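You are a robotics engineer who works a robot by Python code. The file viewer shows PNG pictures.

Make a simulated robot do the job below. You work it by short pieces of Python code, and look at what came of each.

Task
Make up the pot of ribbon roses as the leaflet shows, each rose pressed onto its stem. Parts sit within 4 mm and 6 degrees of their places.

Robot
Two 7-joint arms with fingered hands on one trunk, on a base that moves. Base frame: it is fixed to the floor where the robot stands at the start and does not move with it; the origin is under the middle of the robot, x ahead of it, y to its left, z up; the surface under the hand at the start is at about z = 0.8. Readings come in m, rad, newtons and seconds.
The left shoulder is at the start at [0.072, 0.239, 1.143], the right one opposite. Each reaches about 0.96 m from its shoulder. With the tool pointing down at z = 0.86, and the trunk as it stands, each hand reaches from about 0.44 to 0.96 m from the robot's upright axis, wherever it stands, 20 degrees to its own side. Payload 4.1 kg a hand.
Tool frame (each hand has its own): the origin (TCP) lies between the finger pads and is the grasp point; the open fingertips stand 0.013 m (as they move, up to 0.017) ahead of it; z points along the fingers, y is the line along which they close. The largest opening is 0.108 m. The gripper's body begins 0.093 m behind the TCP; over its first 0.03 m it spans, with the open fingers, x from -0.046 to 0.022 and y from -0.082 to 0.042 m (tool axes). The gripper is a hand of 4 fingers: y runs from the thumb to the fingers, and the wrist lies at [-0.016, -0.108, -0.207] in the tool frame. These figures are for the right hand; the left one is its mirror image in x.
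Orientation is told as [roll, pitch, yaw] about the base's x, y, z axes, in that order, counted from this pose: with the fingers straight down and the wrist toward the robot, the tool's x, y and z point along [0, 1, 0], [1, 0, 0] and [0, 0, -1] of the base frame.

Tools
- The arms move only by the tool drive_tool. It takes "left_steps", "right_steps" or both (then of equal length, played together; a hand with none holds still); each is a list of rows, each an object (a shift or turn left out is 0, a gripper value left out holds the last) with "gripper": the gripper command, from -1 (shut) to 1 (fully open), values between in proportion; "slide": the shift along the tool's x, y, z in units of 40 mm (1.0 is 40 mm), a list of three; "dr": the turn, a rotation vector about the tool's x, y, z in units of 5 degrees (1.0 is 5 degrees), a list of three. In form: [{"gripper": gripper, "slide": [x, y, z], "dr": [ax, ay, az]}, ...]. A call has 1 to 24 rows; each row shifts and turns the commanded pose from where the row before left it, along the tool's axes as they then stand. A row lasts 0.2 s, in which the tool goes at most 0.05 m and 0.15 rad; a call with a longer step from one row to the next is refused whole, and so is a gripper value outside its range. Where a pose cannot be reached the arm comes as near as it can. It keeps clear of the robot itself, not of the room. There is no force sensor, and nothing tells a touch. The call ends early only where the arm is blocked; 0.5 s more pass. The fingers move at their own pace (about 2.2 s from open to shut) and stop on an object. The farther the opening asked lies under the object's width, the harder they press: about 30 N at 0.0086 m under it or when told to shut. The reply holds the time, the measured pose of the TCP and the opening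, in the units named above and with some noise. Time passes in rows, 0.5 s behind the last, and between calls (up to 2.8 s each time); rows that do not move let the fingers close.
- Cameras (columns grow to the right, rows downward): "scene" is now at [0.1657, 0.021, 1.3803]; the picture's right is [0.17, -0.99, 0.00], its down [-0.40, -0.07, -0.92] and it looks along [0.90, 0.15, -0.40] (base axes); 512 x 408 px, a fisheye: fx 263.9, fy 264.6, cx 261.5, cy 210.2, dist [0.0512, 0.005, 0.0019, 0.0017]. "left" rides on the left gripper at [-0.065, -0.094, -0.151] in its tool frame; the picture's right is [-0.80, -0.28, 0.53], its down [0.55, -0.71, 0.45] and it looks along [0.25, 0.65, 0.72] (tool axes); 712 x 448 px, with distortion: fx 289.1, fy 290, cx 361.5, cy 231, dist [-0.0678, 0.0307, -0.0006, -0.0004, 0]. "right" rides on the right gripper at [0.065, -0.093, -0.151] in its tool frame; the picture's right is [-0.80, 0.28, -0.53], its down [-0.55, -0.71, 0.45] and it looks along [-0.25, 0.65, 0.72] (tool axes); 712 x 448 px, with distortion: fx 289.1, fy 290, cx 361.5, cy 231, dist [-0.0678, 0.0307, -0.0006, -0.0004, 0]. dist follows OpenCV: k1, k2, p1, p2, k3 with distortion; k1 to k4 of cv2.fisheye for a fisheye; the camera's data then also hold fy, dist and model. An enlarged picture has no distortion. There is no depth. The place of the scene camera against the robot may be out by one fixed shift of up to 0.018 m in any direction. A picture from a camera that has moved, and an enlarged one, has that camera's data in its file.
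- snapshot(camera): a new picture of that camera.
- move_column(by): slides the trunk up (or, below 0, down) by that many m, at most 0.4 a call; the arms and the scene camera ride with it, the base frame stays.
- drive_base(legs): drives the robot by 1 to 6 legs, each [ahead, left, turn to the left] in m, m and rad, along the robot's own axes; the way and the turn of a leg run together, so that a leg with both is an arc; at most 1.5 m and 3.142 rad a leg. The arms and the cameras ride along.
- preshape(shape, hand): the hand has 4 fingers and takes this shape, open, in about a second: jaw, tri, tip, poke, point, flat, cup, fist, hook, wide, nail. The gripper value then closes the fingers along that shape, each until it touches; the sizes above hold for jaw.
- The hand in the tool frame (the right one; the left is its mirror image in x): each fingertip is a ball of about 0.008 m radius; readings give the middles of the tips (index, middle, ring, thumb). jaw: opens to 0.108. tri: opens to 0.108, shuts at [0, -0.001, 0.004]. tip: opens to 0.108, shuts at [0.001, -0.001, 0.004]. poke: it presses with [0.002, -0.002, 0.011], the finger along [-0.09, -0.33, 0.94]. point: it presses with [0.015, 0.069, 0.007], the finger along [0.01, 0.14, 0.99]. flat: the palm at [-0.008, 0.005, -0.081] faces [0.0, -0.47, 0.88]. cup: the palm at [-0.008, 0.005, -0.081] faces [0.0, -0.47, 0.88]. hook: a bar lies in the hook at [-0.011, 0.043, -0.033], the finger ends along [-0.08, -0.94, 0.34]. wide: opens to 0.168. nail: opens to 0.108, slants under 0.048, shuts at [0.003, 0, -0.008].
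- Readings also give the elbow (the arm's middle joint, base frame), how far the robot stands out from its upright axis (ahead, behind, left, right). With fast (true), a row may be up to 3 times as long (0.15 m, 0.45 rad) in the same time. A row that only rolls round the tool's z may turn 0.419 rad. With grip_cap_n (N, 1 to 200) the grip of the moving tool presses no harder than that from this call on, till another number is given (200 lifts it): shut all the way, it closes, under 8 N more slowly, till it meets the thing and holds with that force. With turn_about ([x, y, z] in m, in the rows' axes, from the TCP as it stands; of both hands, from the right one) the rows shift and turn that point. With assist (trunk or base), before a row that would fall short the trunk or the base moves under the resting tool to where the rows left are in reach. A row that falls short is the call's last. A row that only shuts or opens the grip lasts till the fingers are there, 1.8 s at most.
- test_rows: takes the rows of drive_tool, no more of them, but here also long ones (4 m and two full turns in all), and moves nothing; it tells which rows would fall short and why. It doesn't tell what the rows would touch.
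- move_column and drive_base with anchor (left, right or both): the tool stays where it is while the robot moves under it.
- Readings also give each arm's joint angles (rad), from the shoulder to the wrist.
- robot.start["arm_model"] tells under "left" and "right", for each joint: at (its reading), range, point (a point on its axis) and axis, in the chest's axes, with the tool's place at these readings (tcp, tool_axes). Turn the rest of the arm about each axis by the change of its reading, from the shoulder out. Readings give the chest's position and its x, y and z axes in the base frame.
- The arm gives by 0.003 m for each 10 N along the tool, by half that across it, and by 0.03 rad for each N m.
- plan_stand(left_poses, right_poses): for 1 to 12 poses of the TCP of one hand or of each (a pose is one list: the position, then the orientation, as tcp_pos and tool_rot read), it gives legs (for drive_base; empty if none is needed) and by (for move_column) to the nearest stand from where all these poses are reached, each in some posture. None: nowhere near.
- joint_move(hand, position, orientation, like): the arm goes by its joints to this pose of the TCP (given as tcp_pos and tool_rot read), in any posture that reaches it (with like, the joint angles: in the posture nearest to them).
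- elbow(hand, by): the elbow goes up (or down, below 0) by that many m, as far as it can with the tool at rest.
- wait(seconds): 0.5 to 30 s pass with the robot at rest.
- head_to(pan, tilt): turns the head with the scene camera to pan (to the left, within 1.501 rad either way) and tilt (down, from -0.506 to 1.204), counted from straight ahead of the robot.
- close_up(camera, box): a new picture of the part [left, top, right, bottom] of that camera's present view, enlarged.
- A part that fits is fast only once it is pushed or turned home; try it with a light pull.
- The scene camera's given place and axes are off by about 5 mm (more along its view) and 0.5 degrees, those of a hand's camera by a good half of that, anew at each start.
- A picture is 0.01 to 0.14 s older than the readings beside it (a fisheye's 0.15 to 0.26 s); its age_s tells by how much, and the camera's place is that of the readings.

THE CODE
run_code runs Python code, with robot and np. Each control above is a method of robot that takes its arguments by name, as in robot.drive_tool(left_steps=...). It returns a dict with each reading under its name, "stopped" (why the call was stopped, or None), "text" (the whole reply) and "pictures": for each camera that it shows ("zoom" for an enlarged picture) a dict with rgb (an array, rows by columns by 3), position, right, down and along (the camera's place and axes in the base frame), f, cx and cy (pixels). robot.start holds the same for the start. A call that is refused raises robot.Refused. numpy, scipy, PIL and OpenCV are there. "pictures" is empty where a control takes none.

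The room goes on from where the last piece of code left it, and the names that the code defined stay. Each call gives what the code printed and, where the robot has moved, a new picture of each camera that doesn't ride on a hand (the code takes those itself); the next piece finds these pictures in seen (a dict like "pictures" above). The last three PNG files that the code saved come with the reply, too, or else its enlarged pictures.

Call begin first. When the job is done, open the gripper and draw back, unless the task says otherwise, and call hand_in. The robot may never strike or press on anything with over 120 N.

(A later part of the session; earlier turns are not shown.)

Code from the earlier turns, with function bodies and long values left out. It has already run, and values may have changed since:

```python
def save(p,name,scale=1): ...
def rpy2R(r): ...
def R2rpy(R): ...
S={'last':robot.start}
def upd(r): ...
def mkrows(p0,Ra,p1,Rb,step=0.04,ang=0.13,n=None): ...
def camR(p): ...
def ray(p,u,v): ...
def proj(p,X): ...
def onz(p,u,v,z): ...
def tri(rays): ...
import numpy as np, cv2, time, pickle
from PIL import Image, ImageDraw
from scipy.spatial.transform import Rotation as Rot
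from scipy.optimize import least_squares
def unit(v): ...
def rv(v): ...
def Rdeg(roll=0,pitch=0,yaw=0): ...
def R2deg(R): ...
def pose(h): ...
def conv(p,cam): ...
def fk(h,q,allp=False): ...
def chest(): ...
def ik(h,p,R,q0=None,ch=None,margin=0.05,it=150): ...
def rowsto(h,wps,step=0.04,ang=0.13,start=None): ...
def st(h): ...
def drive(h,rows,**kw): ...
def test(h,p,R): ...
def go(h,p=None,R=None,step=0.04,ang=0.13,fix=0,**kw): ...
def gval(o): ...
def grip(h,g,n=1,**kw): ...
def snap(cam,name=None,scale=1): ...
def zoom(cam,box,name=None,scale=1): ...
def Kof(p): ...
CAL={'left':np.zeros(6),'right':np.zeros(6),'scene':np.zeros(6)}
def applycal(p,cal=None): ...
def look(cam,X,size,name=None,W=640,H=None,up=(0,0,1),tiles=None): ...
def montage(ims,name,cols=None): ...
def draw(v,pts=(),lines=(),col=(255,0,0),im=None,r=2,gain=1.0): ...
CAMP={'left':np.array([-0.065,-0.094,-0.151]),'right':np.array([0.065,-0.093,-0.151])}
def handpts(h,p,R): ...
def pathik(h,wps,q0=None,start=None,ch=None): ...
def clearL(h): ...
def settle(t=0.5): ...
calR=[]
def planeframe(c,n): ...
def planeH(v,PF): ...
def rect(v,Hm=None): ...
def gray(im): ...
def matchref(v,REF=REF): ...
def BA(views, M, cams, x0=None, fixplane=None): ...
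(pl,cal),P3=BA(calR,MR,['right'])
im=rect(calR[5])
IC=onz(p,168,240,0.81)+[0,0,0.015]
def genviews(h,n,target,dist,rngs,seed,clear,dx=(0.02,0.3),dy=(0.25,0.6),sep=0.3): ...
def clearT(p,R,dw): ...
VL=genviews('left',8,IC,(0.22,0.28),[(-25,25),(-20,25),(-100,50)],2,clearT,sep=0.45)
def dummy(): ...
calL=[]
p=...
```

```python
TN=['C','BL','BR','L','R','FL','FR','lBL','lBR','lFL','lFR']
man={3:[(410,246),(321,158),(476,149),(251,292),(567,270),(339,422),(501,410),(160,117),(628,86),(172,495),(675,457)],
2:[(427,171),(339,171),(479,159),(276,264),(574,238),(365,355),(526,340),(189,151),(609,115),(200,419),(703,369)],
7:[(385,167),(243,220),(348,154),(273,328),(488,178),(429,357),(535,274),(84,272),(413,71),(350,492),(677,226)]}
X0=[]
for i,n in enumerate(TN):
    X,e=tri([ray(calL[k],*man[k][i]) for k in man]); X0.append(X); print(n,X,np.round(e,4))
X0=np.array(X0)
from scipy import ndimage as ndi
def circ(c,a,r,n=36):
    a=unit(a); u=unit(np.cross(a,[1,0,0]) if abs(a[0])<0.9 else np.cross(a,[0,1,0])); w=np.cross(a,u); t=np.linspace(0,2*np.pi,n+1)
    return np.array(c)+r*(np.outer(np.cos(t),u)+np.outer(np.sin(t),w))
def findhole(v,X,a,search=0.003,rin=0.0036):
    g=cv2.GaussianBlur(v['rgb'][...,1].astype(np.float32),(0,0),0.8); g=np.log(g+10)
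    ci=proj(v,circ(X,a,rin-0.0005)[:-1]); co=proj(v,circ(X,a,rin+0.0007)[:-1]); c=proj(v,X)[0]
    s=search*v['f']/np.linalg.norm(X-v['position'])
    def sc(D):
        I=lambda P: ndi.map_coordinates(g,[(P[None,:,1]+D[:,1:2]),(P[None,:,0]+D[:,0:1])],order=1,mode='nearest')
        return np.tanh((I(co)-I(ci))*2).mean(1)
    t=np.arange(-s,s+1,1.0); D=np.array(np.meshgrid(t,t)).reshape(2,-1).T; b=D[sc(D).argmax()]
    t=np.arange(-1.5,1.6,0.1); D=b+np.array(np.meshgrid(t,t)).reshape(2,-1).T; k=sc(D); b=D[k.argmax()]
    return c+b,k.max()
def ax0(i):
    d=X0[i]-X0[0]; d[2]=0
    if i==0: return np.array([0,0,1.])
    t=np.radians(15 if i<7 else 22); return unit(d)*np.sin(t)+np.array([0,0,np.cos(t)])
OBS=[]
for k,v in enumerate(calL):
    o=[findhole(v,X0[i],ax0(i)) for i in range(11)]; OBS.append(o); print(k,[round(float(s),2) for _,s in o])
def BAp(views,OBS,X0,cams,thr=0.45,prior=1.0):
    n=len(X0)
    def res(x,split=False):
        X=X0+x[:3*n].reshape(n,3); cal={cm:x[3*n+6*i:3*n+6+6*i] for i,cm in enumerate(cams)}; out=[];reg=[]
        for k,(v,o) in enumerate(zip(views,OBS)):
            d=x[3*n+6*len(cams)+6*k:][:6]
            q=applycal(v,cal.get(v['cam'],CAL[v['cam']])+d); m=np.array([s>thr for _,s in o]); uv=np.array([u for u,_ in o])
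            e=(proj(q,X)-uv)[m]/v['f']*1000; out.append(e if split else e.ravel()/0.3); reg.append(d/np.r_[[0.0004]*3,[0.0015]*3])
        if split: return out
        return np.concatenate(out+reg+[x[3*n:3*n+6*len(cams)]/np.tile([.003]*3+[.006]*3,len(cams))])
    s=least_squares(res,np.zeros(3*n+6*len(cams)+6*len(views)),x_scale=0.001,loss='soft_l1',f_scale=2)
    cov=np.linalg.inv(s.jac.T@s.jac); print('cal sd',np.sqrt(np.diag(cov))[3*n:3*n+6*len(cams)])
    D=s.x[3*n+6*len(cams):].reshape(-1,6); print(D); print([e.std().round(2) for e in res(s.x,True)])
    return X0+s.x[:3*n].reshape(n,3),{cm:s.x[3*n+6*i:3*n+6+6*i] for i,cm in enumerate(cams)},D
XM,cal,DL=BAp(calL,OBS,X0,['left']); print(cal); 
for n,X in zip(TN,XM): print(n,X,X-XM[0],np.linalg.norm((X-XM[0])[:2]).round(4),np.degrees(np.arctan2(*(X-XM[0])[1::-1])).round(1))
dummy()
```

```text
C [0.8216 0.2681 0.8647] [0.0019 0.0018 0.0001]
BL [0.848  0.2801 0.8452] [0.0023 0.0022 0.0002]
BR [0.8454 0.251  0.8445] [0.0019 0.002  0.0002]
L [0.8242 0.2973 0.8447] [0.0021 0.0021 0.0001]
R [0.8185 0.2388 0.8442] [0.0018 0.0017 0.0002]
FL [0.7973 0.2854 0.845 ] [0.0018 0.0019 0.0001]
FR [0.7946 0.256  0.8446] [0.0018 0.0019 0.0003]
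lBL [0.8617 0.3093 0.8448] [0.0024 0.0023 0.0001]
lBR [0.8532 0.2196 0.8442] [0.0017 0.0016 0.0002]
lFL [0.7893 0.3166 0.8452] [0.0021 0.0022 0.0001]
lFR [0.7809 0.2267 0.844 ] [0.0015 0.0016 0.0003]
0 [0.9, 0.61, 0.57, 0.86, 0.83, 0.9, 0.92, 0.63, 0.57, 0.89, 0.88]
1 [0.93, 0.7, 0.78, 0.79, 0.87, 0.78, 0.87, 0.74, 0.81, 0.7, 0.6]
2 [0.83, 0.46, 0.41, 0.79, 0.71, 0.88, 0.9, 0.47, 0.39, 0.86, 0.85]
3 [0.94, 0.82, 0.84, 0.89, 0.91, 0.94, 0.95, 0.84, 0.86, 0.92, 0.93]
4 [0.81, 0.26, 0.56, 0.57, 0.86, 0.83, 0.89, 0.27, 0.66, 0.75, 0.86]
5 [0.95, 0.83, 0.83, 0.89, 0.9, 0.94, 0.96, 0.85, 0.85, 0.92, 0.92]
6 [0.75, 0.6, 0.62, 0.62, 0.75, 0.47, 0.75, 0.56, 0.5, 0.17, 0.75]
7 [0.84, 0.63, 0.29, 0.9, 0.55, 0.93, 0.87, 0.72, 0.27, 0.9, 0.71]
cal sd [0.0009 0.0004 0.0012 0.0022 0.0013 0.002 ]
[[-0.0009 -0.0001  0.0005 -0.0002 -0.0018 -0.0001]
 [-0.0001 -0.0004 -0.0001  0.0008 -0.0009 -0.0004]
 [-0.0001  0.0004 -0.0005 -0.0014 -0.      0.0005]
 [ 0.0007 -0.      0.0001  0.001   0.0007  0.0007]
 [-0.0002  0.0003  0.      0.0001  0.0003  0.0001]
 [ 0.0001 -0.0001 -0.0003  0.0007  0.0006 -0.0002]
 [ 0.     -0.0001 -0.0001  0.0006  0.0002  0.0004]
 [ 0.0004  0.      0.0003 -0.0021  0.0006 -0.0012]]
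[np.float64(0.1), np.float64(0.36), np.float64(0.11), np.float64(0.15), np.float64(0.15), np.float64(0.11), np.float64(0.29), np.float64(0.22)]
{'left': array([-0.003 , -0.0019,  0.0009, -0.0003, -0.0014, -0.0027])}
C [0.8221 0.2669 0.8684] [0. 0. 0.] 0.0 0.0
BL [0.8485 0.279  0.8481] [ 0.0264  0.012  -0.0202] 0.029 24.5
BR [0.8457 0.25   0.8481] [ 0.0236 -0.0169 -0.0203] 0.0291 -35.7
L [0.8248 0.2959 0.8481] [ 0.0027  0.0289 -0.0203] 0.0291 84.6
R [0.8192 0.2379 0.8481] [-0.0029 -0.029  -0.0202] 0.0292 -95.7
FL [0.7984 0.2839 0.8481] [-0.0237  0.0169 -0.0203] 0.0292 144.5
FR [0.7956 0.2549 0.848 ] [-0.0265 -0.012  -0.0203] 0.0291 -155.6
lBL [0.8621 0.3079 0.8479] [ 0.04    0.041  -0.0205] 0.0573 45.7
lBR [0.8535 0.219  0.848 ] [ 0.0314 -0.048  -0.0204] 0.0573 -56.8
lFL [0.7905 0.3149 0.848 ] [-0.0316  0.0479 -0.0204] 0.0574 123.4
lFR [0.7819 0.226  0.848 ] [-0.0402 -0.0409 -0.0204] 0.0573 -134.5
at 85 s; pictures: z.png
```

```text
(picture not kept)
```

```python
CAL['left']=cal['left'].copy()
VLc=[applycal(v,CAL['left']+d) for v,d in zip(calL,DL)]
def sil(v,A,B,r,n=20):
    t=np.linspace(0,1,n)[:,None]; P=A+(B-A)*t; s=np.cross(unit(B-A),P-v['position']); s/=np.linalg.norm(s,axis=1)[:,None]
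    return P+s*r,P-s*r
def samp(g,uv): return ndi.map_coordinates(g,[uv[:,1],uv[:,0]],order=1,mode='nearest')
def logim(v,s=0.8): return np.log(cv2.GaussianBlur(v['rgb'].astype(np.float32),(0,0),s)+10)
LG=[logim(v)[...,1] for v in VLc]
def cylscore(v,g,A,B,r,d=0.0003):
    o=sil(v,A,B,r+d); i=sil(v,A,B,r-d)
    return sum(np.tanh(5*np.abs(samp(g,proj(v,a))-samp(g,proj(v,b)))).mean() for a,b in zip(o,i))/2
def axis(tilt,az): t,a=np.radians([tilt,az]); return np.array([np.sin(t)*np.cos(a),np.sin(t)*np.sin(a),np.cos(t)])
from scipy.optimize import minimize
for i,n in enumerate(TN):
    az0=np.degrees(np.arctan2(*(XM[i]-XM[0])[1::-1])); best=None
    f=lambda x:-np.mean([cylscore(v,g,XM[i]-unit([x[0],x[1],1])*0.003,XM[i]-unit([x[0],x[1],1])*0.033,x[2]*0.01) for v,g in zip(VLc,LG)])
    for t in ([0] if i==0 else [12,15,18] if i<7 else [17,21,25]):
        a=axis(t,az0); x0=np.array([a[0]/a[2],a[1]/a[2],0.6]); s=minimize(f,x0,method='Nelder-Mead',options={'initial_simplex':x0+np.r_[np.zeros((1,3)),np.eye(3)*0.03],'xatol':1e-3,'fatol':1e-3})
        if best is None or s.fun<best.fun: best=s
    a=unit([best.x[0],best.x[1],1]); print(n,'tilt',np.degrees(np.arccos(a[2])).round(1),'az',np.degrees(np.arctan2(a[1],a[0])).round(1),az0.round(1),'r',(best.x[2]*10).round(2),best.fun.round(2))
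for nm,o in {'FL':{3:(156,569),2:(169,581),7:(356,670)},'FR':{3:(693,527),2:(737,515),7:(716,341)},'BL':{2:(160,241),7:(46,388)},'BR':{2:(625,199),3:(643,110)},'Cseam':{2:(425,298),7:(386,294)}}.items():
    print(nm,tri([ray(VLc[k],*uv) for k,uv in o.items()]))
for k in (2,7):
    print(tri([ray(VLc[2],175,596),ray(VLc[7],357,682)]))
dummy()
```

```text
C tilt 0.6 az -159.4 0.0 r 5.88 -0.77
BL tilt 15.7 az 24.3 24.5 r 5.8 -0.56
BR tilt 14.9 az -36.7 -35.7 r 5.74 -0.52
L tilt 16.9 az 85.5 84.6 r 5.76 -0.58
R tilt 16.7 az -98.6 -95.7 r 5.73 -0.69
FL tilt 17.3 az 145.4 144.5 r 5.83 -0.72
FR tilt 17.1 az -156.0 -155.6 r 5.74 -0.61
lBL tilt 20.3 az 47.3 45.7 r 5.72 -0.56
lBR tilt 19.6 az -58.1 -56.8 r 5.77 -0.6
lFL tilt 21.1 az 124.8 123.4 r 5.77 -0.58
lFR tilt 20.9 az -135.4 -134.5 r 5.7 -0.66
FL (array([0.7814, 0.3253, 0.8145]), [0.00011894631562872816, 0.0001362292627845973, 0.00013422174559286185])
FR (array([0.7714, 0.2173, 0.8147]), [2.7890821773674068e-05, 6.690228405384222e-05, 5.290210108695575e-05])
BL (array([0.8728, 0.3168, 0.8146]), [7.423489093303222e-06, 7.423489093162197e-06])
BR (array([0.8617, 0.2082, 0.8153]), [0.0002256440911189232, 0.00022564409111884632])
Cseam (array([0.8223, 0.2669, 0.8353]), [0.00013630690513178134, 0.0001363069051317373])
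(array([0.7815, 0.3249, 0.8092]), [8.810199430682607e-05, 8.810199430692029e-05])
(array([0.7815, 0.3249, 0.8092]), [8.810199430682607e-05, 8.810199430692029e-05])
at 85 s; pictures: z.png
```

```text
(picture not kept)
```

```python
CC=np.array([0.964,0.25,0.825])
def goL(h,p,R,**kw):
    tx=test(h,p,R)
    if not tx.startswith('every'): print(tx[:300]); return False
    go(h,p,R,**kw); settle(); return True
goL('left',[0.86,0.33,1.0],Rdeg(15,0,-60))
goL('left',[0.95,0.36,1.04],Rdeg(10,10,-50)); st('left')
c1=look('left',CC,0.2,'a.png',W=900,H=760)
goL('left',[0.84,0.20,1.0],Rdeg(10,0,15)); st('left')
c2=look('left',CC,0.2,'b.png',W=900,H=760)
```

```text
left p [0.9519 0.3594 1.0389] rpy [  9.8   10.14 -50.48] open 0.0115 q [1.129, 0.888, -0.829, 1.056, 1.433, -1.21, -0.649] t 88.3
left p [0.8403 0.2008 0.9999] rpy [10.03 -0.11 14.9 ] open 0.0115 q [0.88, 0.778, -0.935, 1.841, 0.492, -1.662, 1.227] t 91.1
at 91 s; pictures: scene, a.png, b.png
```

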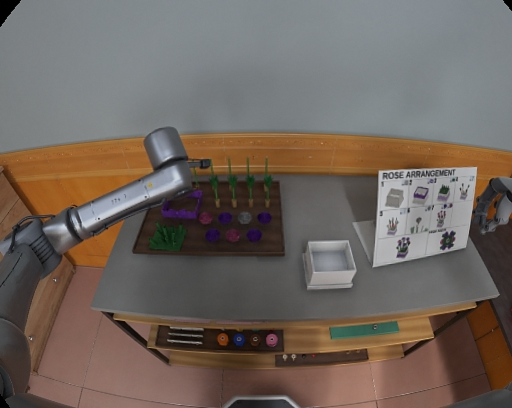

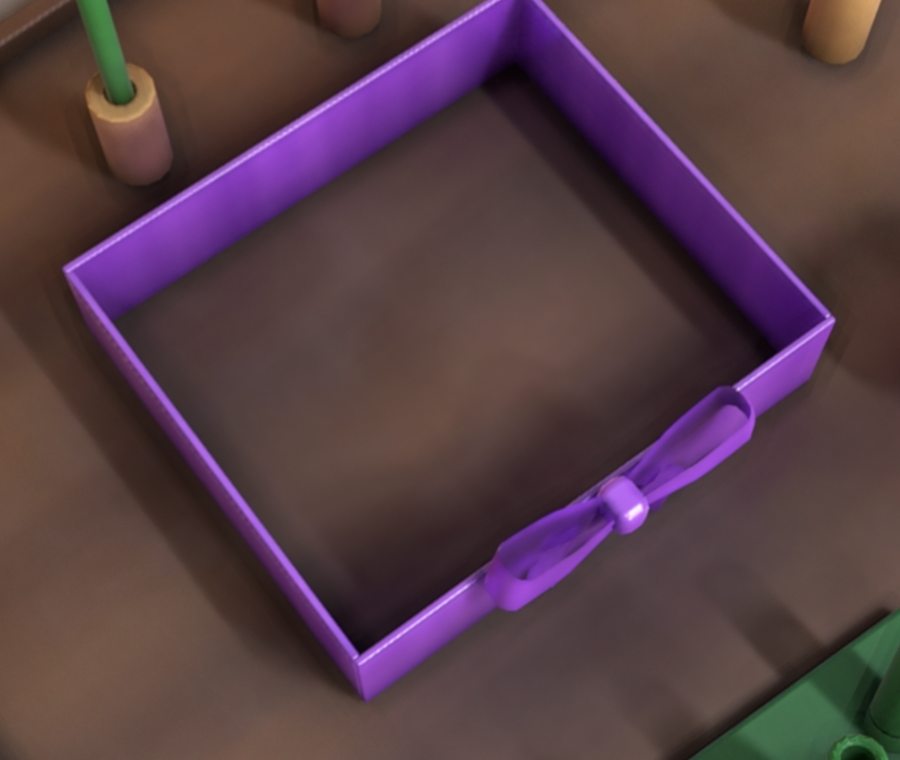

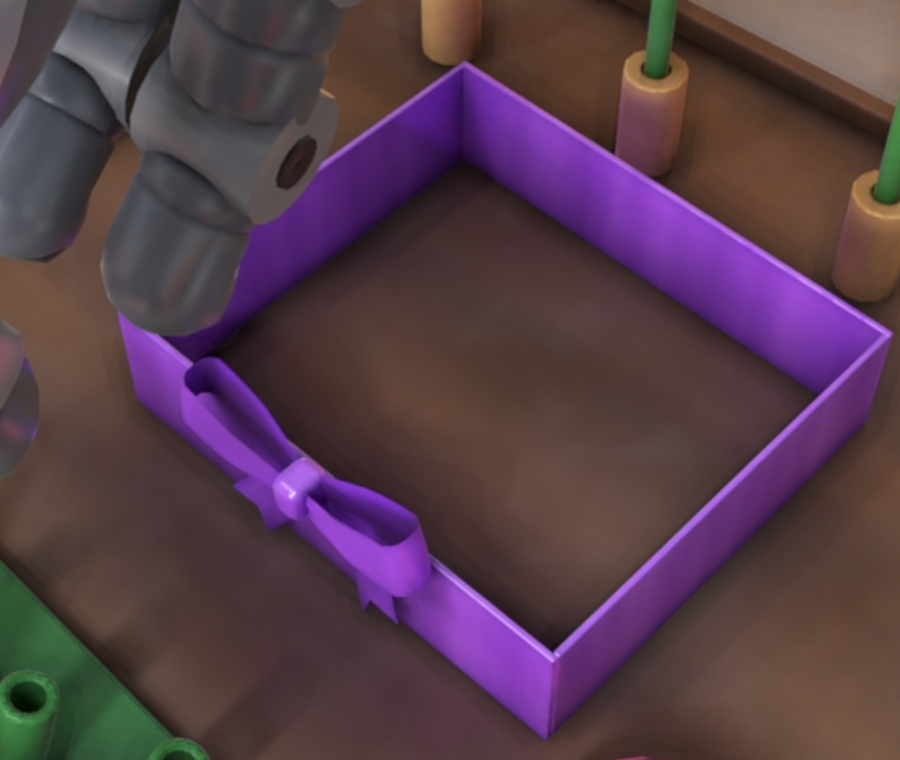

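```python
for nm,a,b in [('BLtop',(63,269),(465,61)),('FRtop',(835,320),(554,660)),('FRbot',(809,379),(549,738)),('FLbot',(366,701),(137,398))]:
    print(nm,tri([ray(c1,*a),ray(c2,*b)]))
zt=tri([ray(c1,835,320),ray(c2,554,660)])[0][2]
CK=np.array([onz(c1,359,662,zt),onz(c1,835,320,zt),onz(c2,892,334,zt),onz(c1,63,269,zt)]); print(CK,[np.linalg.norm(CK[i]-CK[i-1]) for i in range(4)],CK.mean(0))
print(np.degrees(np.arctan2(*(CK[3]-CK[0])[1::-1])),np.degrees(np.arctan2(*(CK[0]-CK[1])[1::-1]))-90)
t1=look('left',[1.0,0.04,0.88],0.36,W=1100,H=900)
PC=np.array([0.705,-0.238,0.86])
goL('left',[0.76,0.0,1.05],Rdeg(10,0,-30))
t2=look('left',[1.0,0.04,0.88],0.36,W=1100,H=900)
goL('left',[0.74,-0.10,1.0],Rdeg(10,10,-80)); st('left')
p1=look('left',PC,0.22,'a.png',W=900,H=760)
goL('right',[0.62,-0.36,1.0],Rdeg(-10,10,10)); st('right')
p2=look('right',PC,0.22,'b.png',W=900,H=760)
p3=look('scene',PC,0.22,'c.png',W=700,H=600)
```

```text
BLtop (array([1.0326, 0.302 , 0.842 ]), [0.00030533447642568546, 0.0003053344764259537])
FRtop (array([0.9148, 0.1832, 0.843 ]), [0.0003086239305127663, 0.00030862393051261195])
FRbot (array([0.9149, 0.183 , 0.8113]), [3.54997040783789e-05, 3.549970407829408e-05])
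FLbot (array([0.9225, 0.3085, 0.8114]), [0.000479890710732191, 0.00047989071073233075])
[[0.9232 0.3081 0.843 ]
 [0.9151 0.1831 0.843 ]
 [1.0232 0.1763 0.843 ]
 [1.0323 0.3021 0.843 ]] [np.float64(0.10923070245030016), np.float64(0.12533270809266256), np.float64(0.10831476704304098), np.float64(0.1261219052371476)] [0.9735 0.2424 0.843 ]
-3.1897081957475306 -3.7100194661369272
left p [ 0.7413 -0.0978  1.0016] rpy [  9.74   9.85 -80.04] open 0.0115 q [1.166, 0.525, -1.164, 1.871, 1.077, -1.204, 0.068] t 96.7
right p [ 0.624  -0.3587  1.0014] rpy [-10.14   9.74  10.14] open 0.0101 q [0.583, 1.326, -0.614, 2.201, -2.173, 1.374, -2.435] t 98.8
at 99 s; pictures: scene, a.png, b.png, c.png
```

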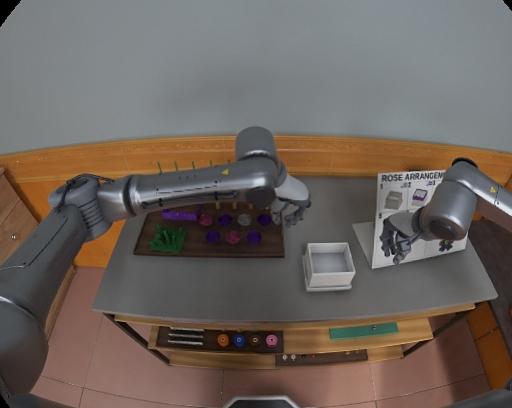

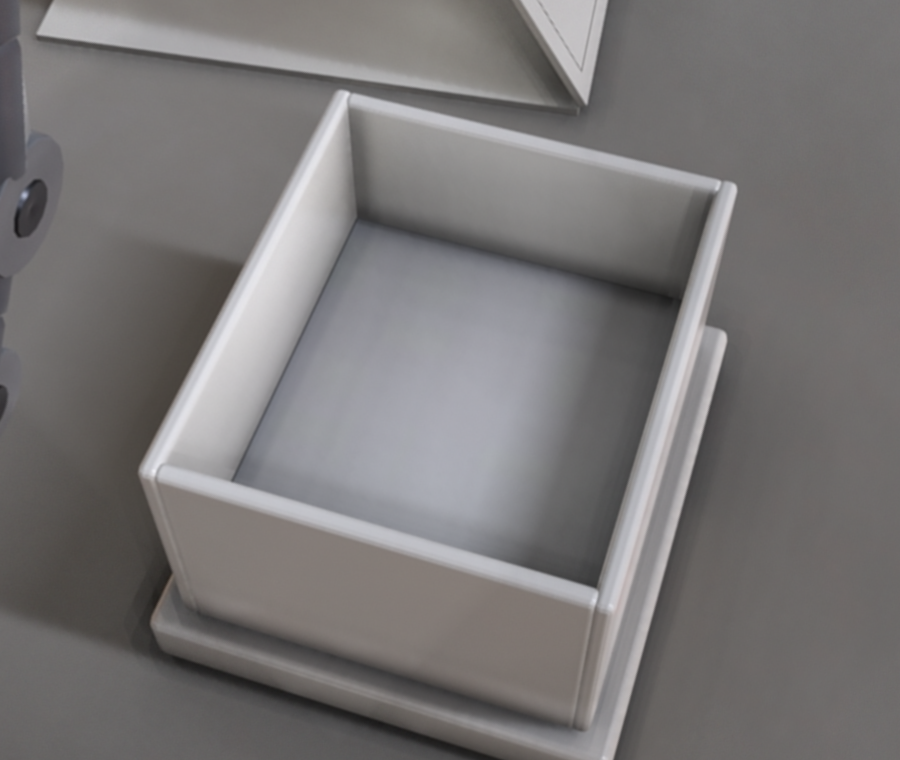

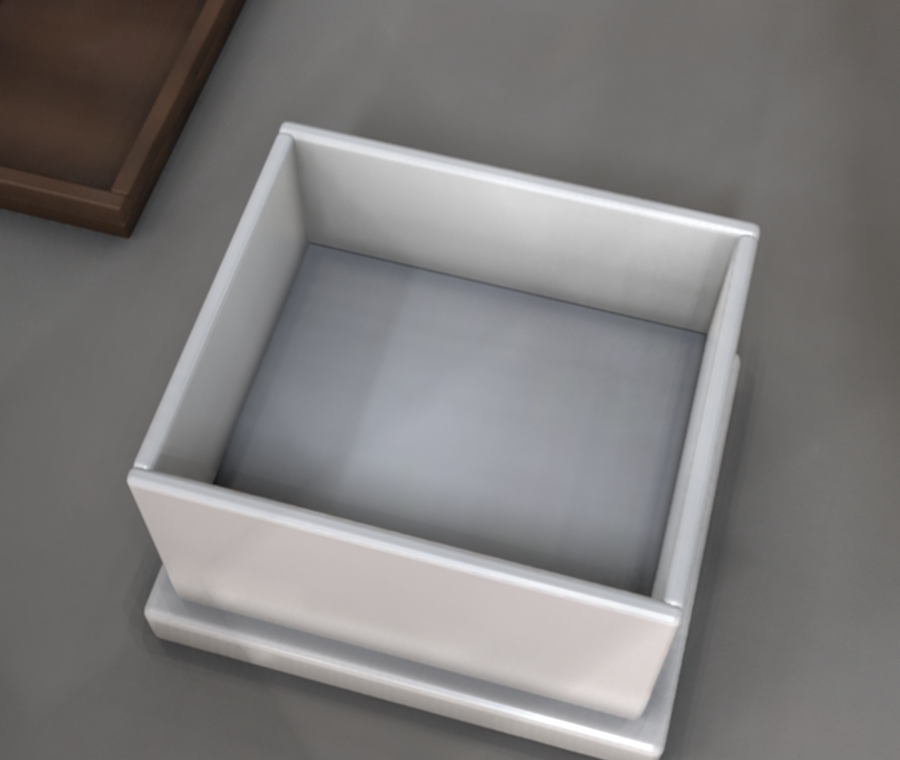

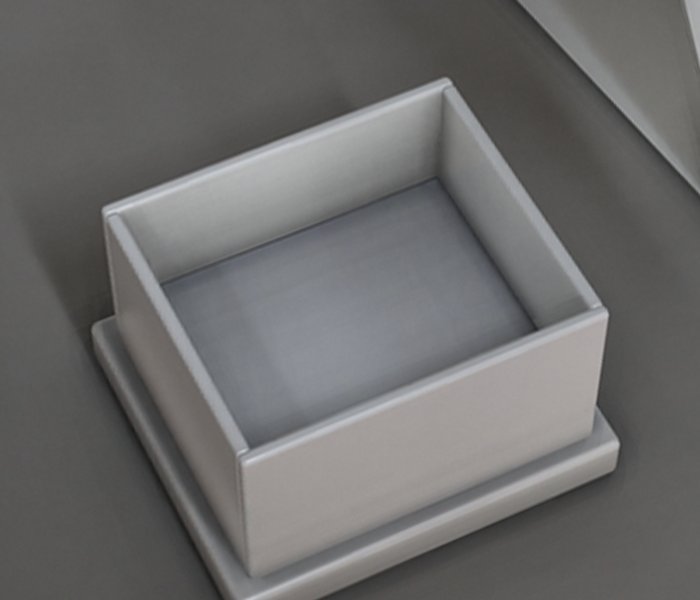

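```python
oa={'FL':(606,604),'FR':(728,186),'BR':(343,94),'BL':(149,470)}
ob={'FL':(136,476),'FR':(673,612),'BR':(752,230),'BL':(288,128)}
oc={'FL':(244,457),'FR':(602,312),'BR':(445,82),'BL':(109,210)}
PK=[]
for k in oa:
    X,e=tri([ray(p1,*oa[k]),ray(p2,*ob[k])]); PK.append(X); print(k,X,np.round(e,4),proj(p3,X)[0]-oc[k])
PK=np.array(PK); print([np.linalg.norm(PK[i]-PK[i-1]) for i in range(4)],PK.mean(0))
print('floor BR',tri([ray(p1,358,220),ray(p2,706,334)]))
print('plinth',tri([ray(p1,722,332),ray(p2,658,748)]),tri([ray(p1,580,728),ray(p2,182,600)]))
def boxpts(c,yaw,a,b,z):
    R=Rot.from_euler('z',yaw,degrees=True).as_matrix(); return np.array([[-a,b,0],[-a,-b,0],[a,-b,0],[a,b,0],[-a,b,0]])*0.5@R.T+[c[0],c[1],z]
print([np.degrees(np.arctan2(*d[1::-1])) for d in (PK[3]-PK[0],PK[2]-PK[1],PK[0]-PK[1],PK[3]-PK[2])])
save(t1,'a.png'); save(t2,'b.png')
```

```text
FL [ 0.6522 -0.1817  0.8803] [0.0004 0.0004] [10.1481  4.0192]
FR [ 0.6522 -0.3008  0.8814] [0.0007 0.0007] [10.2437  1.3508]
BR [ 0.7546 -0.3012  0.8804] [0.001 0.001] [13.5304 -0.3138]
BL [ 0.7553 -0.1817  0.8797] [0.0005 0.0005] [ 8.4146 -1.3211]
[np.float64(0.10311555220244363), np.float64(0.11905021220453739), np.float64(0.10243447434584389), np.float64(0.11950755113092525)] [ 0.7036 -0.2413  0.8805]
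floor BR (array([ 0.7518, -0.2975,  0.8355]), [0.0006320422247350457, 0.000632042224735019])
plinth (array([ 0.6446, -0.3081,  0.8135]), [0.0006971231474838461, 0.0006971231474837589]) (array([ 0.6514, -0.1811,  0.8106]), [0.0013907698665740799, 0.0013907698665740448])
[np.float64(0.04094487818606088), np.float64(-0.21500051148718077), np.float64(90.01989425507311), np.float64(89.69178371306883)]
at 99 s; pictures: a.png, b.png
```

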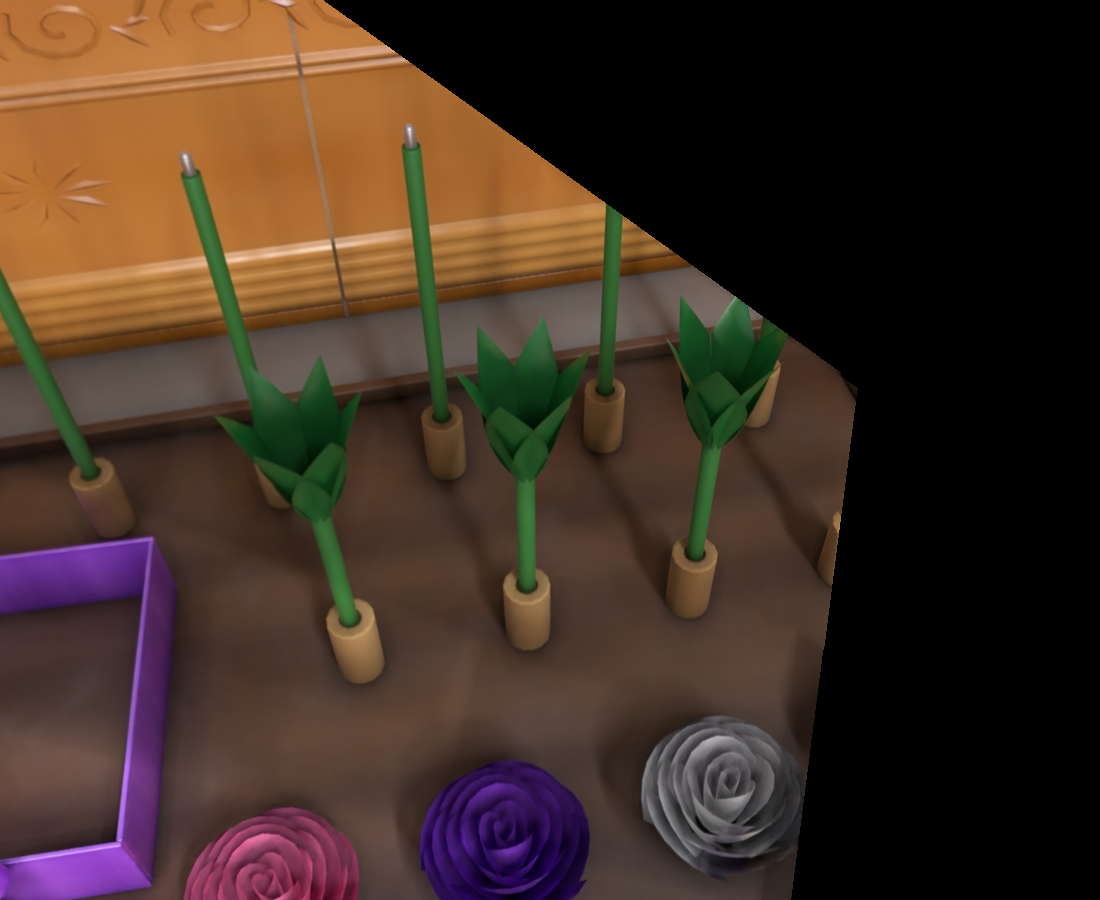

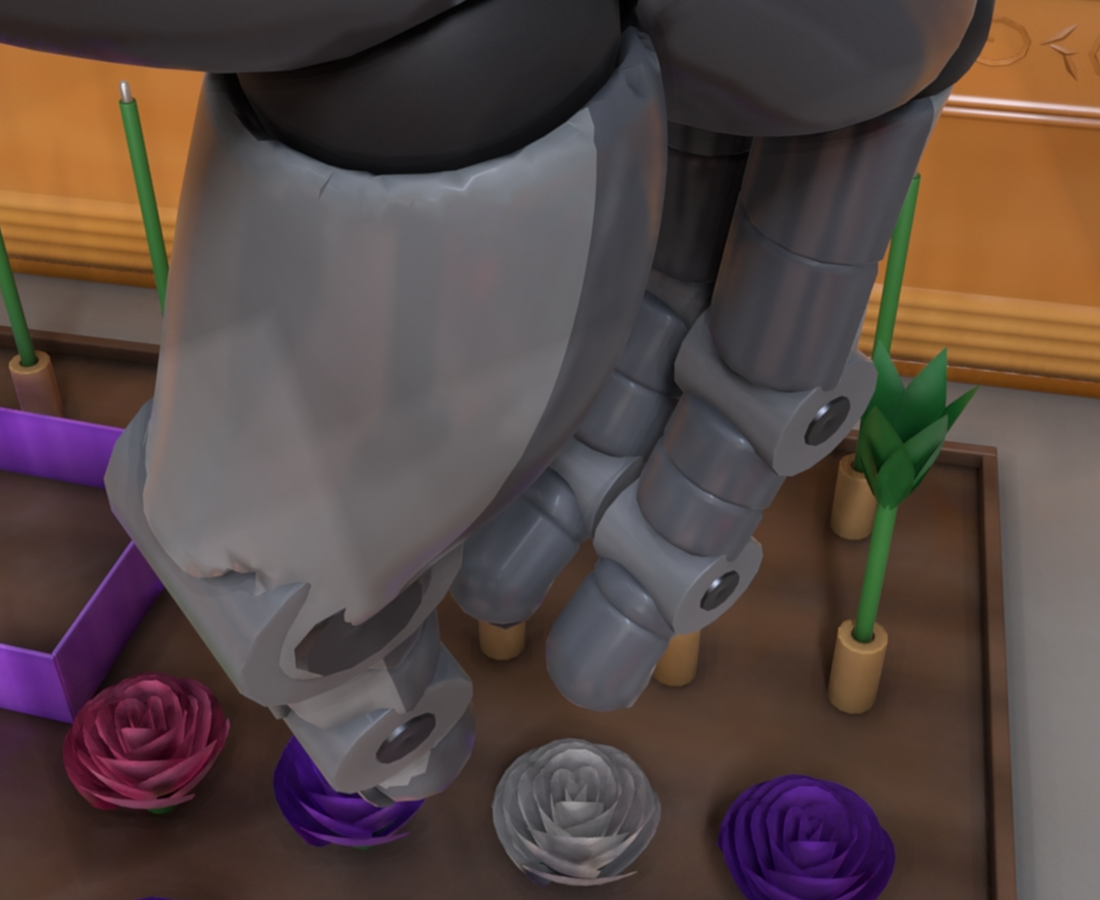

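```python
POT=np.array([0.7036,-0.2413,0.8805])
goL('left',[0.78,-0.04,1.08],Rdeg(0,0,-90))
r=upd(robot.preshape(shape='wide',hand='left')); print(r['left_opening'],r['left_fingertips'])
for g in (0.7,0.5,0.4):
    r=grip('left',g); print(g,r['left_opening'],r['left_fingertips'])
r=grip('left',0.52); print(r['left_opening'],r['left_fingertips'])
p,R=pose('left'); st('left')
v=look('scene',p+[0,0,0.04],0.26,W=800,H=700)
L=[p+boxpts([0,0],0,0.104,0.121,z) for z in (0.0,0.045)]
Image.fromarray(draw(v,p+np.array(r['left_fingertips'])@R.T,L,gain=1.3)).save('a.png')
```

```text
0.1661 [[-0.0076, 0.0905, -0.0181], [0.0085, 0.0906, -0.0186], [0.0297, 0.0888, -0.0198], [0.01, -0.0904, -0.0156]]
0.7 0.1426 [[-0.0082, 0.0772, -0.0076], [0.0097, 0.0788, -0.0074], [0.0273, 0.0791, -0.0112], [0.0092, -0.075, -0.0041]]
0.5 0.1239 [[-0.0079, 0.0697, -0.0017], [0.0099, 0.07, -0.001], [0.0267, 0.0708, -0.0046], [0.008, -0.0687, -0.0018]]
0.4 0.1161 [[-0.0089, 0.0633, 0.0017], [0.0104, 0.0646, 0.0025], [0.0271, 0.0668, -0.0025], [0.0065, -0.0605, 0.0011]]
0.1274 [[-0.0094, 0.0709, -0.0027], [0.01, 0.0717, -0.0012], [0.0274, 0.0717, -0.0061], [0.0091, -0.0705, -0.0038]]
left p [ 0.7808 -0.0413  1.0798] rpy [ -0.23   0.11 -90.01] open 0.1274 q [1.208, 0.665, -0.935, 1.709, 1.618, -1.21, -0.387] t 105.8
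at 106 s; pictures: scene, a.png
```

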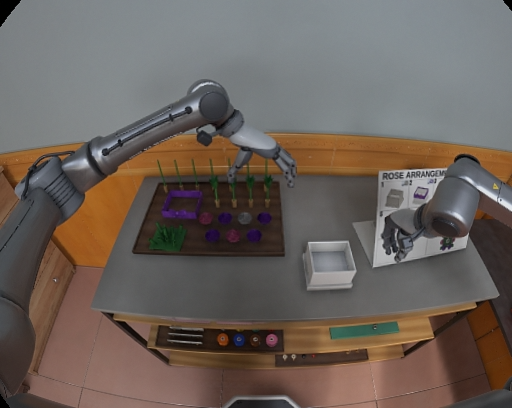

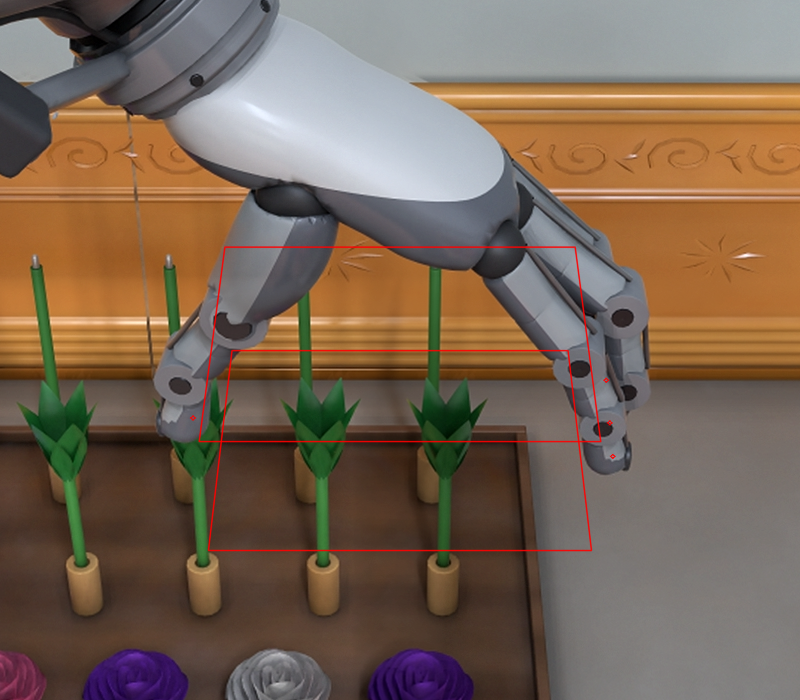

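```python
print('leaf holders',[onz(t1,*u,0.81) for u in [(361,660),(528,628),(688,597)]],onz(t2,853,692,0.81))
print('stem holders',[onz(t1,*u,0.81) for u in [(110,518),(448,462),(602,436)]],onz(t2,853,522,0.81),onz(c1,140,158,0.81))
print('pink',onz(t2,147,735,0.845))
CK0=np.array([0.9735,0.2424,0.843]); Rg=Rdeg(0,0,-93.45); pg=CK0-Rg[:,0]*0.009; pg[2]=0.828
grip('left',0.72)
goL('left',[0.86,0.24,1.08],Rg)
goL('left',[pg[0]-0.01,pg[1],0.98],Rg)
goL('left',[pg[0],pg[1],0.89],Rg,fix=1); st('left'); print(S['last']['left_fingertips'])
a=look('left',CK0,0.24,W=700,H=600); b=look('scene',CK0+[0,0,0.08],0.4,W=700,H=600)
p,R=pose('left'); tips=p+np.array(S['last']['left_fingertips'])@R.T; tips[:,2]=0.843
montage([draw(a,tips,[boxpts(CK0,-3.45,0.1085,0.126,0.843)]),b],'a.png')
```

```text
leaf holders [array([0.9787, 0.1132, 0.81  ]), array([0.9784, 0.0529, 0.81  ]), array([ 0.9782, -0.0076,  0.81  ])] [ 0.9781 -0.0682  0.81  ]
stem holders [array([1.0645, 0.2025, 0.81  ]), array([1.0636, 0.0682, 0.81  ]), array([1.0635, 0.0027, 0.81  ])] [ 1.0633 -0.0646  0.81  ] [1.0628 0.2652 0.81  ]
pink [0.8883 0.1388 0.845 ]
left hand would fall short: row 2 (row 2: the arm is stretched; short by 0.045 m and 0.0 rad; no clear posture reaches the last pose from here; it does with the base 0.1 m ahead and 0.0 to the left; it does with the tool turned by [0.454, -0.262, 0.0] rad about the base axes; with assist the robot l
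left hand would fall short: row 2, 3 (row 2: the arm is stretched; short by 0.025 m and 0.0 rad; no clear posture reaches the last pose from here; it does with the base 0.1 m ahead and 0.0 to the left and the trunk moved by -0.15; with assist the robot looks for a place from which the rows are in re
left p [0.8583 0.2423 1.0779] rpy [ -0.17  -0.06 -93.68] open 0.1425 q [1.147, 0.911, -0.77, 1.229, 1.908, -1.525, -1.119] t 109.3
[[-0.0087, 0.0801, -0.0082], [0.0098, 0.0802, -0.008], [0.0275, 0.0805, -0.0125], [0.0097, -0.0793, -0.0056]]
at 109 s; pictures: scene, a.png
```

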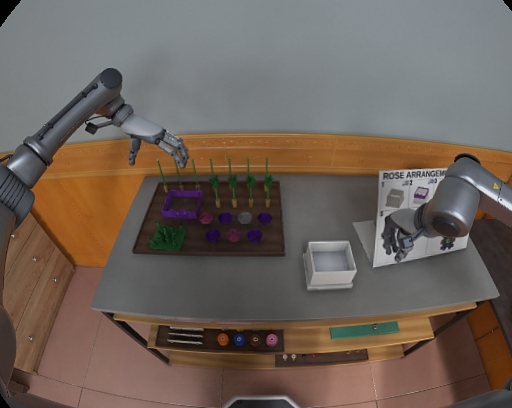

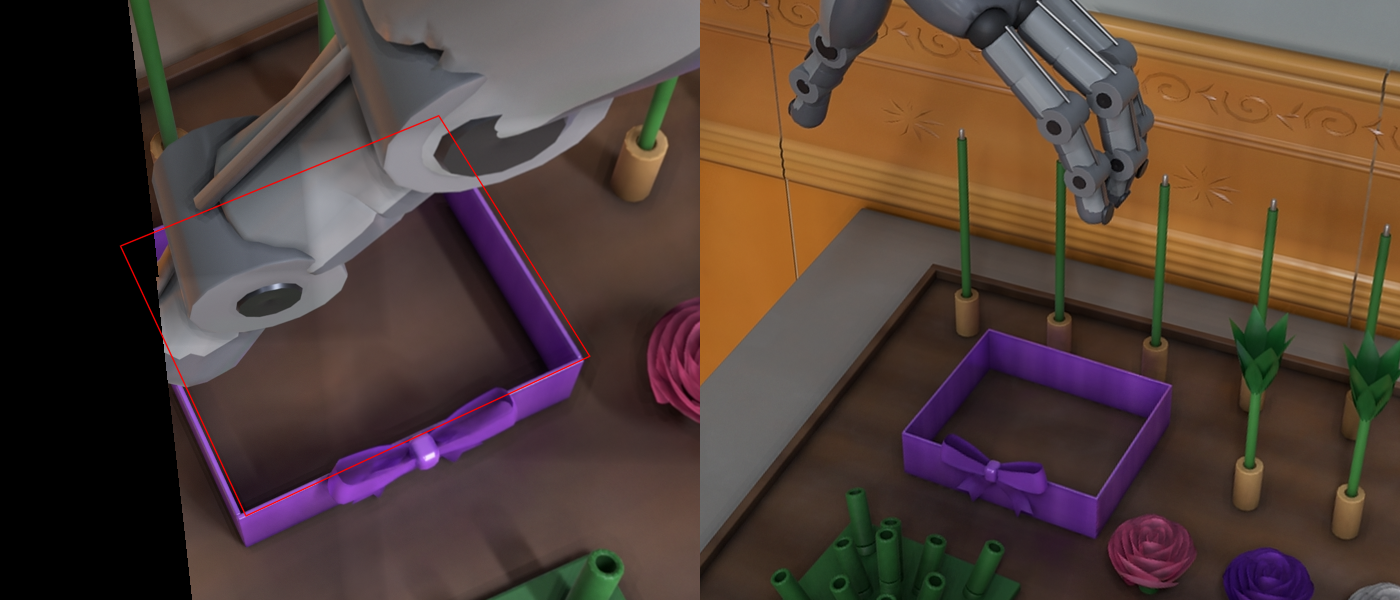

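```python
upd(robot.head_to(pan=0,tilt=1.2)); p=snap('scene','a.png',2)
print(S['last']['stands out'],p['position'])
for x in (0.4,0.45,0.5,0.55): print(x,proj(p,[[x,-0.04,0.0],[x,-0.04,0.2],[x,-0.04,0.4]]).round().tolist())
```

```text
[0.786, 0.289, 0.541, 0.668] [ 0.2658 -0.0402  1.4558]
0.4 [[262.0, 284.0], [262.0, 280.0], [262.0, 274.0]]
0.45 [[262.0, 275.0], [262.0, 269.0], [262.0, 262.0]]
0.5 [[262.0, 266.0], [262.0, 259.0], [262.0, 250.0]]
0.55 [[262.0, 257.0], [262.0, 249.0], [262.0, 238.0]]
at 111 s; pictures: scene, a.png
```

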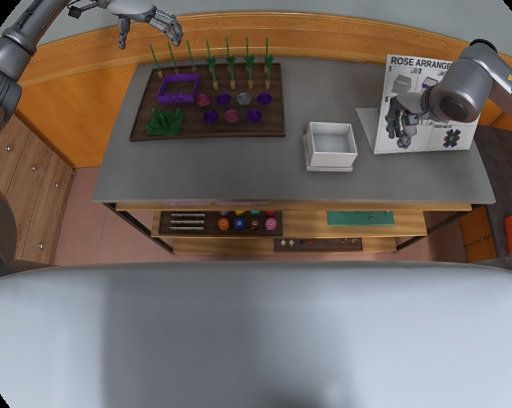

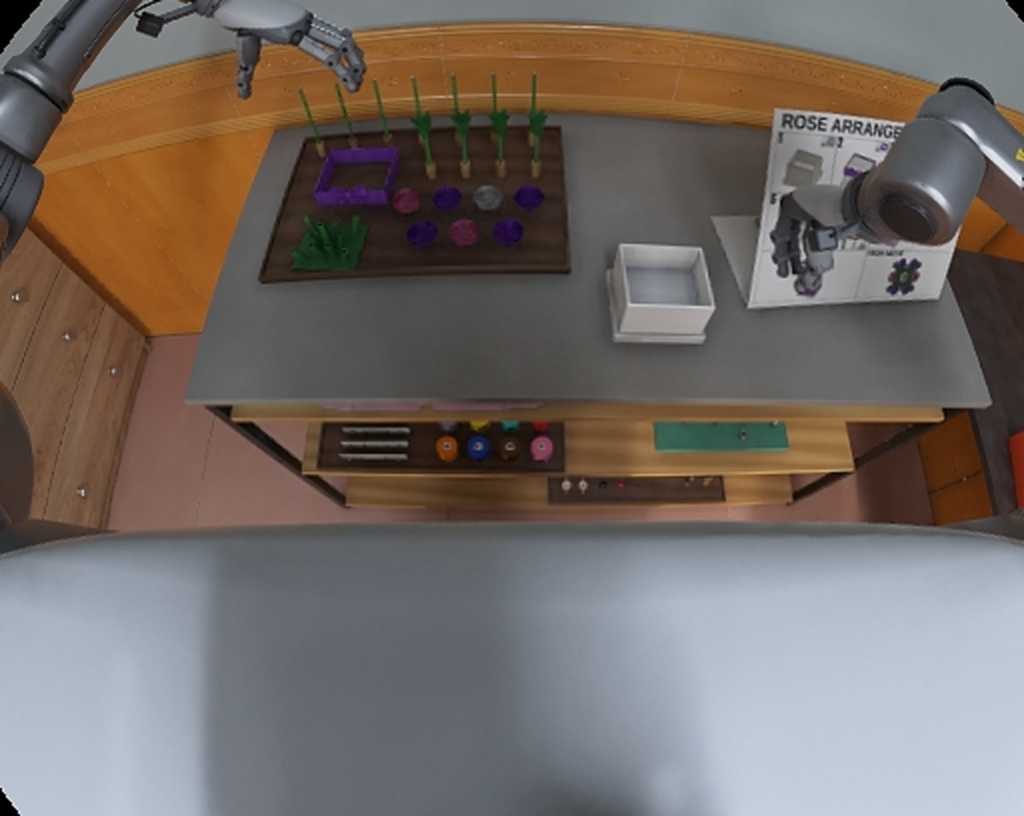

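```python
upd(robot.head_to(pan=0,tilt=0.8))
goL('right',[0.56,-0.48,1.08],Rdeg(15,40,20)); st('right')
v=snap('right'); 
L=[np.array([[x,y,z] for y in np.linspace(-0.35,0.25,10)]) for x in (0.434,0.555) for z in (0.2,)]
Image.fromarray(cv2.resize(draw(v,[],L),None,fx=1.5,fy=1.5)).save('a.png')
```

```text
right hand would fall short: row 3 (row 3: joint 7 at its end (1 is at the shoulder); short by 0.005 m and 0.017 rad; another posture of the arm reaches the last pose; with assist the robot looks for a place from which the rows are in reach)
right fingertips at the last pose, as now bent (base frame
right p [ 0.6225 -0.3583  1.0014] rpy [-10.2    9.8    9.97] open 0.0101 q [0.593, 1.337, -0.604, 2.206, -2.152, 1.381, -2.436] t 111.9
at 112 s; pictures: scene, a.png
```

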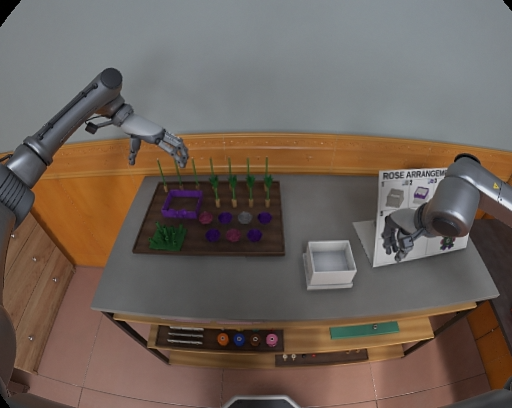

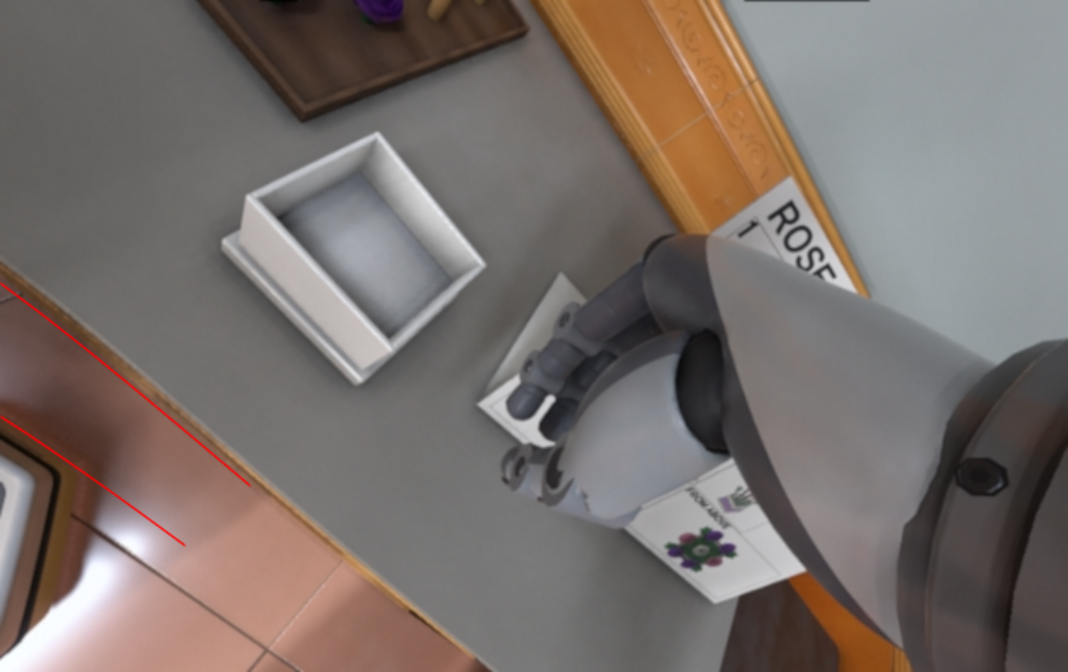

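```python
def Rax(a,yaw):
    """tool pointing along -a (a = part's up axis), with heading yaw"""
    a=unit(a); w=np.cross([0,0,1],a); s=np.linalg.norm(w)
    Q=rv(w/s*np.arcsin(s)) if s>1e-9 else np.eye(3)
    return Q@Rdeg(0,0,yaw)
qn=np.array([1.166,0.525,-1.164,1.871,1.077,-1.204,0.068])
def feas(h,p,R,ch,q0): return ik(h,p,R,q0,ch,margin=0.1,it=60)[1]<1e-3
yaws=list(range(30,-151,-20))
print(yaws)
for cx,cy,cz in [(0.228,-0.04,1.29),(0.228,-0.14,1.29),(0.228,-0.04,1.2),(0.228,-0.14,1.2)]:
    ch=(np.array([cx,cy,cz]),np.eye(3)); print(ch[0])
    T={'collar':([0.965,0.243,0.83],[0,0,1]),'stemL':([1.063,0.335,0.97],[0,0,1]),'stemR':([1.063,-0.065,0.97],[0,0,1]),'leafR':([0.978,-0.068,0.9],[0,0,1]),'pot':([0.70,-0.24,0.87],[0,0,1])}
    for az in (30,90,150,-150,-90,-30): T['az%d'%az]=(np.array([0.7036,-0.2413,0.84])+axis(16,az)*0.21,axis(16,az))
    for k,(p,a) in T.items(): print('  %-7s'%k,''.join('#' if feas('left',p,Rax(a,y),ch,qn) else '.' for y in yaws))
dummy()
```

```text
[30, 10, -10, -30, -50, -70, -90, -110, -130, -150]
[ 0.228 -0.04   1.29 ]
  collar  ######....
  stemL   ####......
  stemR   #####.....
  leafR   #######...
  pot     .#########
  az30    ##########
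  az90    ##########
  az150   .#########
  az-150  ##########
  az-90   ##########
  az-30   #########.
[ 0.228 -0.14   1.29 ]
  collar  #####.....
  stemL   ###.......
  stemR   #####.....
  leafR   #######...
  pot     ##########
  az30    ##########
  az90    ##########
  az150   ..########
  az-150  .#########
  az-90   ##########
  az-30   ##########
[ 0.228 -0.04   1.2  ]
  collar  #######...
  stemL   ####......
  stemR   #####.....
  leafR   #######...
  pot     ##########
  az30    ##########
  az90    ##########
  az150   .#########
  az-150  ##########
  az-90   ##########
  az-30   #########.
[ 0.228 -0.14   1.2  ]
  collar  ######....
  stemL   ###.......
  stemR   ######....
  leafR   ########..
  pot     ##########
  az30    ##########
  az90    #...######
  az150   .......###
  az-150  ##########
  az-90   ##########
  az-30   ##########
at 112 s; pictures: z.png
```

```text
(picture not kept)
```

```python
goL('right',[0.56,-0.42,1.12],Rdeg(-10,10,10))
goL('left',[0.80,0.24,1.14],Rg)
r=upd(robot.drive_base(legs=[[0.08,0,0.003]])); print(r['stopped'],r['robot x, y, heading'])
r=upd(robot.move_column(by=-0.08)); print(r['stopped']); settle(1); print(chest()[0]); st('left'); st('right')
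print(test('left',[pg[0]-0.02,pg[1],0.96],Rg)[:300]); print(test('left',pg,Rg)[:300])
a=look('left',XM[0],0.2,W=700,H=600); b=look('right',POT,0.22,W=700,H=600)
montage([draw(a,XM),draw(b,PK)],'a.png')
```

```text
None [0.2301, 0.0304, 0.313]
None
[ 0.2304 -0.0399  1.2126]
left p [0.8796 0.241  1.058 ] rpy [  0.17   0.11 -93.05] open 0.1425 q [1.107, 1.07, -0.702, 1.545, 1.977, -1.51, -0.916] t 120.2
right p [ 0.6432 -0.4177  1.0376] rpy [-9.74 10.08 10.49] open 0.0101 q [0.431, 1.88, -0.387, 2.281, -1.707, 1.075, -2.566] t 120.2
every row is in reach
left fingertips at the last pose, as now bent (base frame): [[0.838, 0.435, 0.969], [0.857, 0.44, 0.969], [0.873, 0.443, 0.973], [0.818, 0.593, 0.967]]
every row is in reach
left fingertips at the last pose, as now bent (base frame): [[0.857, 0.441, 0.837], [0.876, 0.446, 0.837], [0.892, 0.449, 0.841], [0.837, 0.599, 0.835]]
at 120 s; pictures: scene, a.png
```

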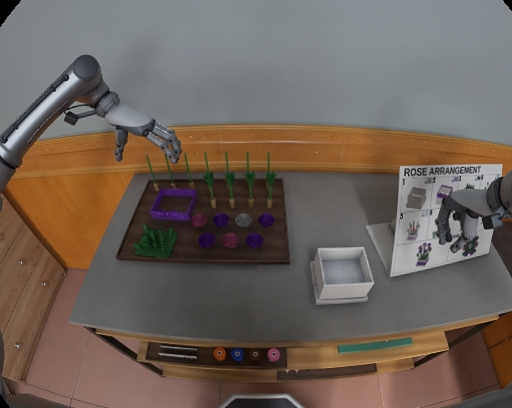

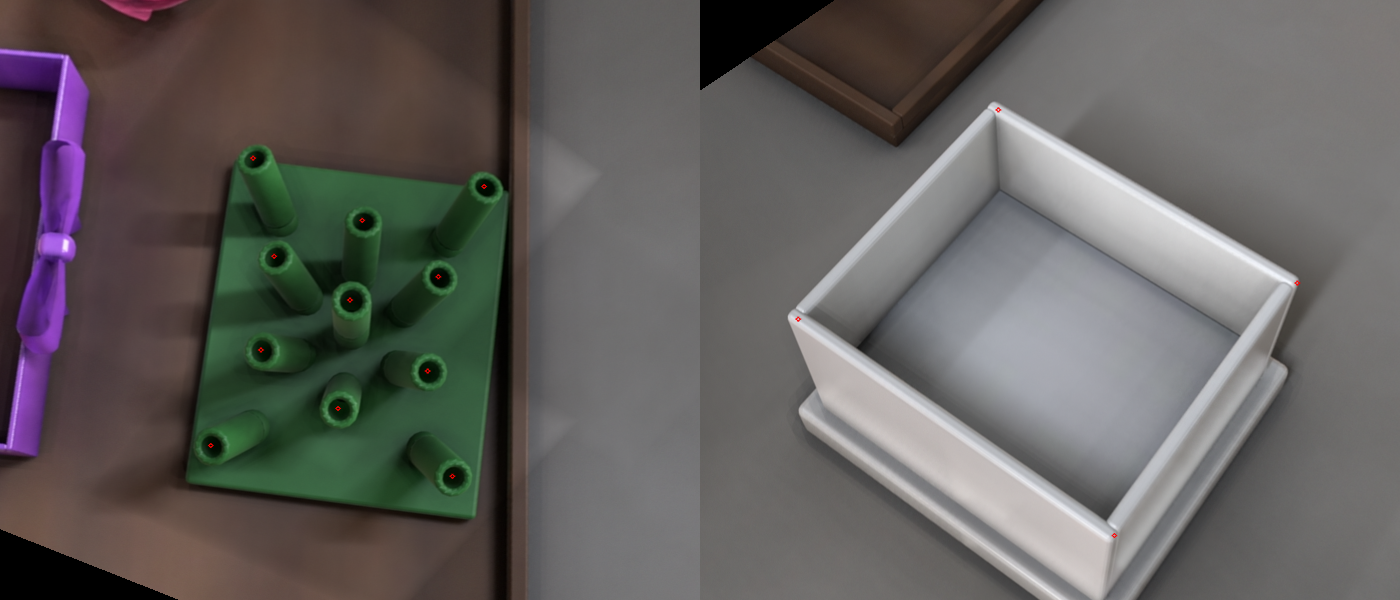

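```python
goL('left',[pg[0]-0.02,pg[1],0.96],Rg)
goL('left',[pg[0],pg[1],0.875],Rg,fix=1); st('left')
a=look('left',CK0,0.24,W=700,H=600); b=look('scene',CK0+[0,0,0.08],0.4,W=700,H=600)
p,R=pose('left'); tips=p+np.array(S['last']['left_fingertips'])@R.T; tips[:,2]=0.843
montage([draw(a,tips,[boxpts(CK0,-3.45,0.1085,0.126,0.843)]),b],'a.png')
```

```text
left p [0.9656 0.2444 0.8755] rpy [  0.06  -0.11 -93.51] open 0.1424 q [1.093, 0.721, -0.806, 0.915, 1.808, -1.452, -1.36] t 124.7
at 125 s; pictures: scene, a.png
```

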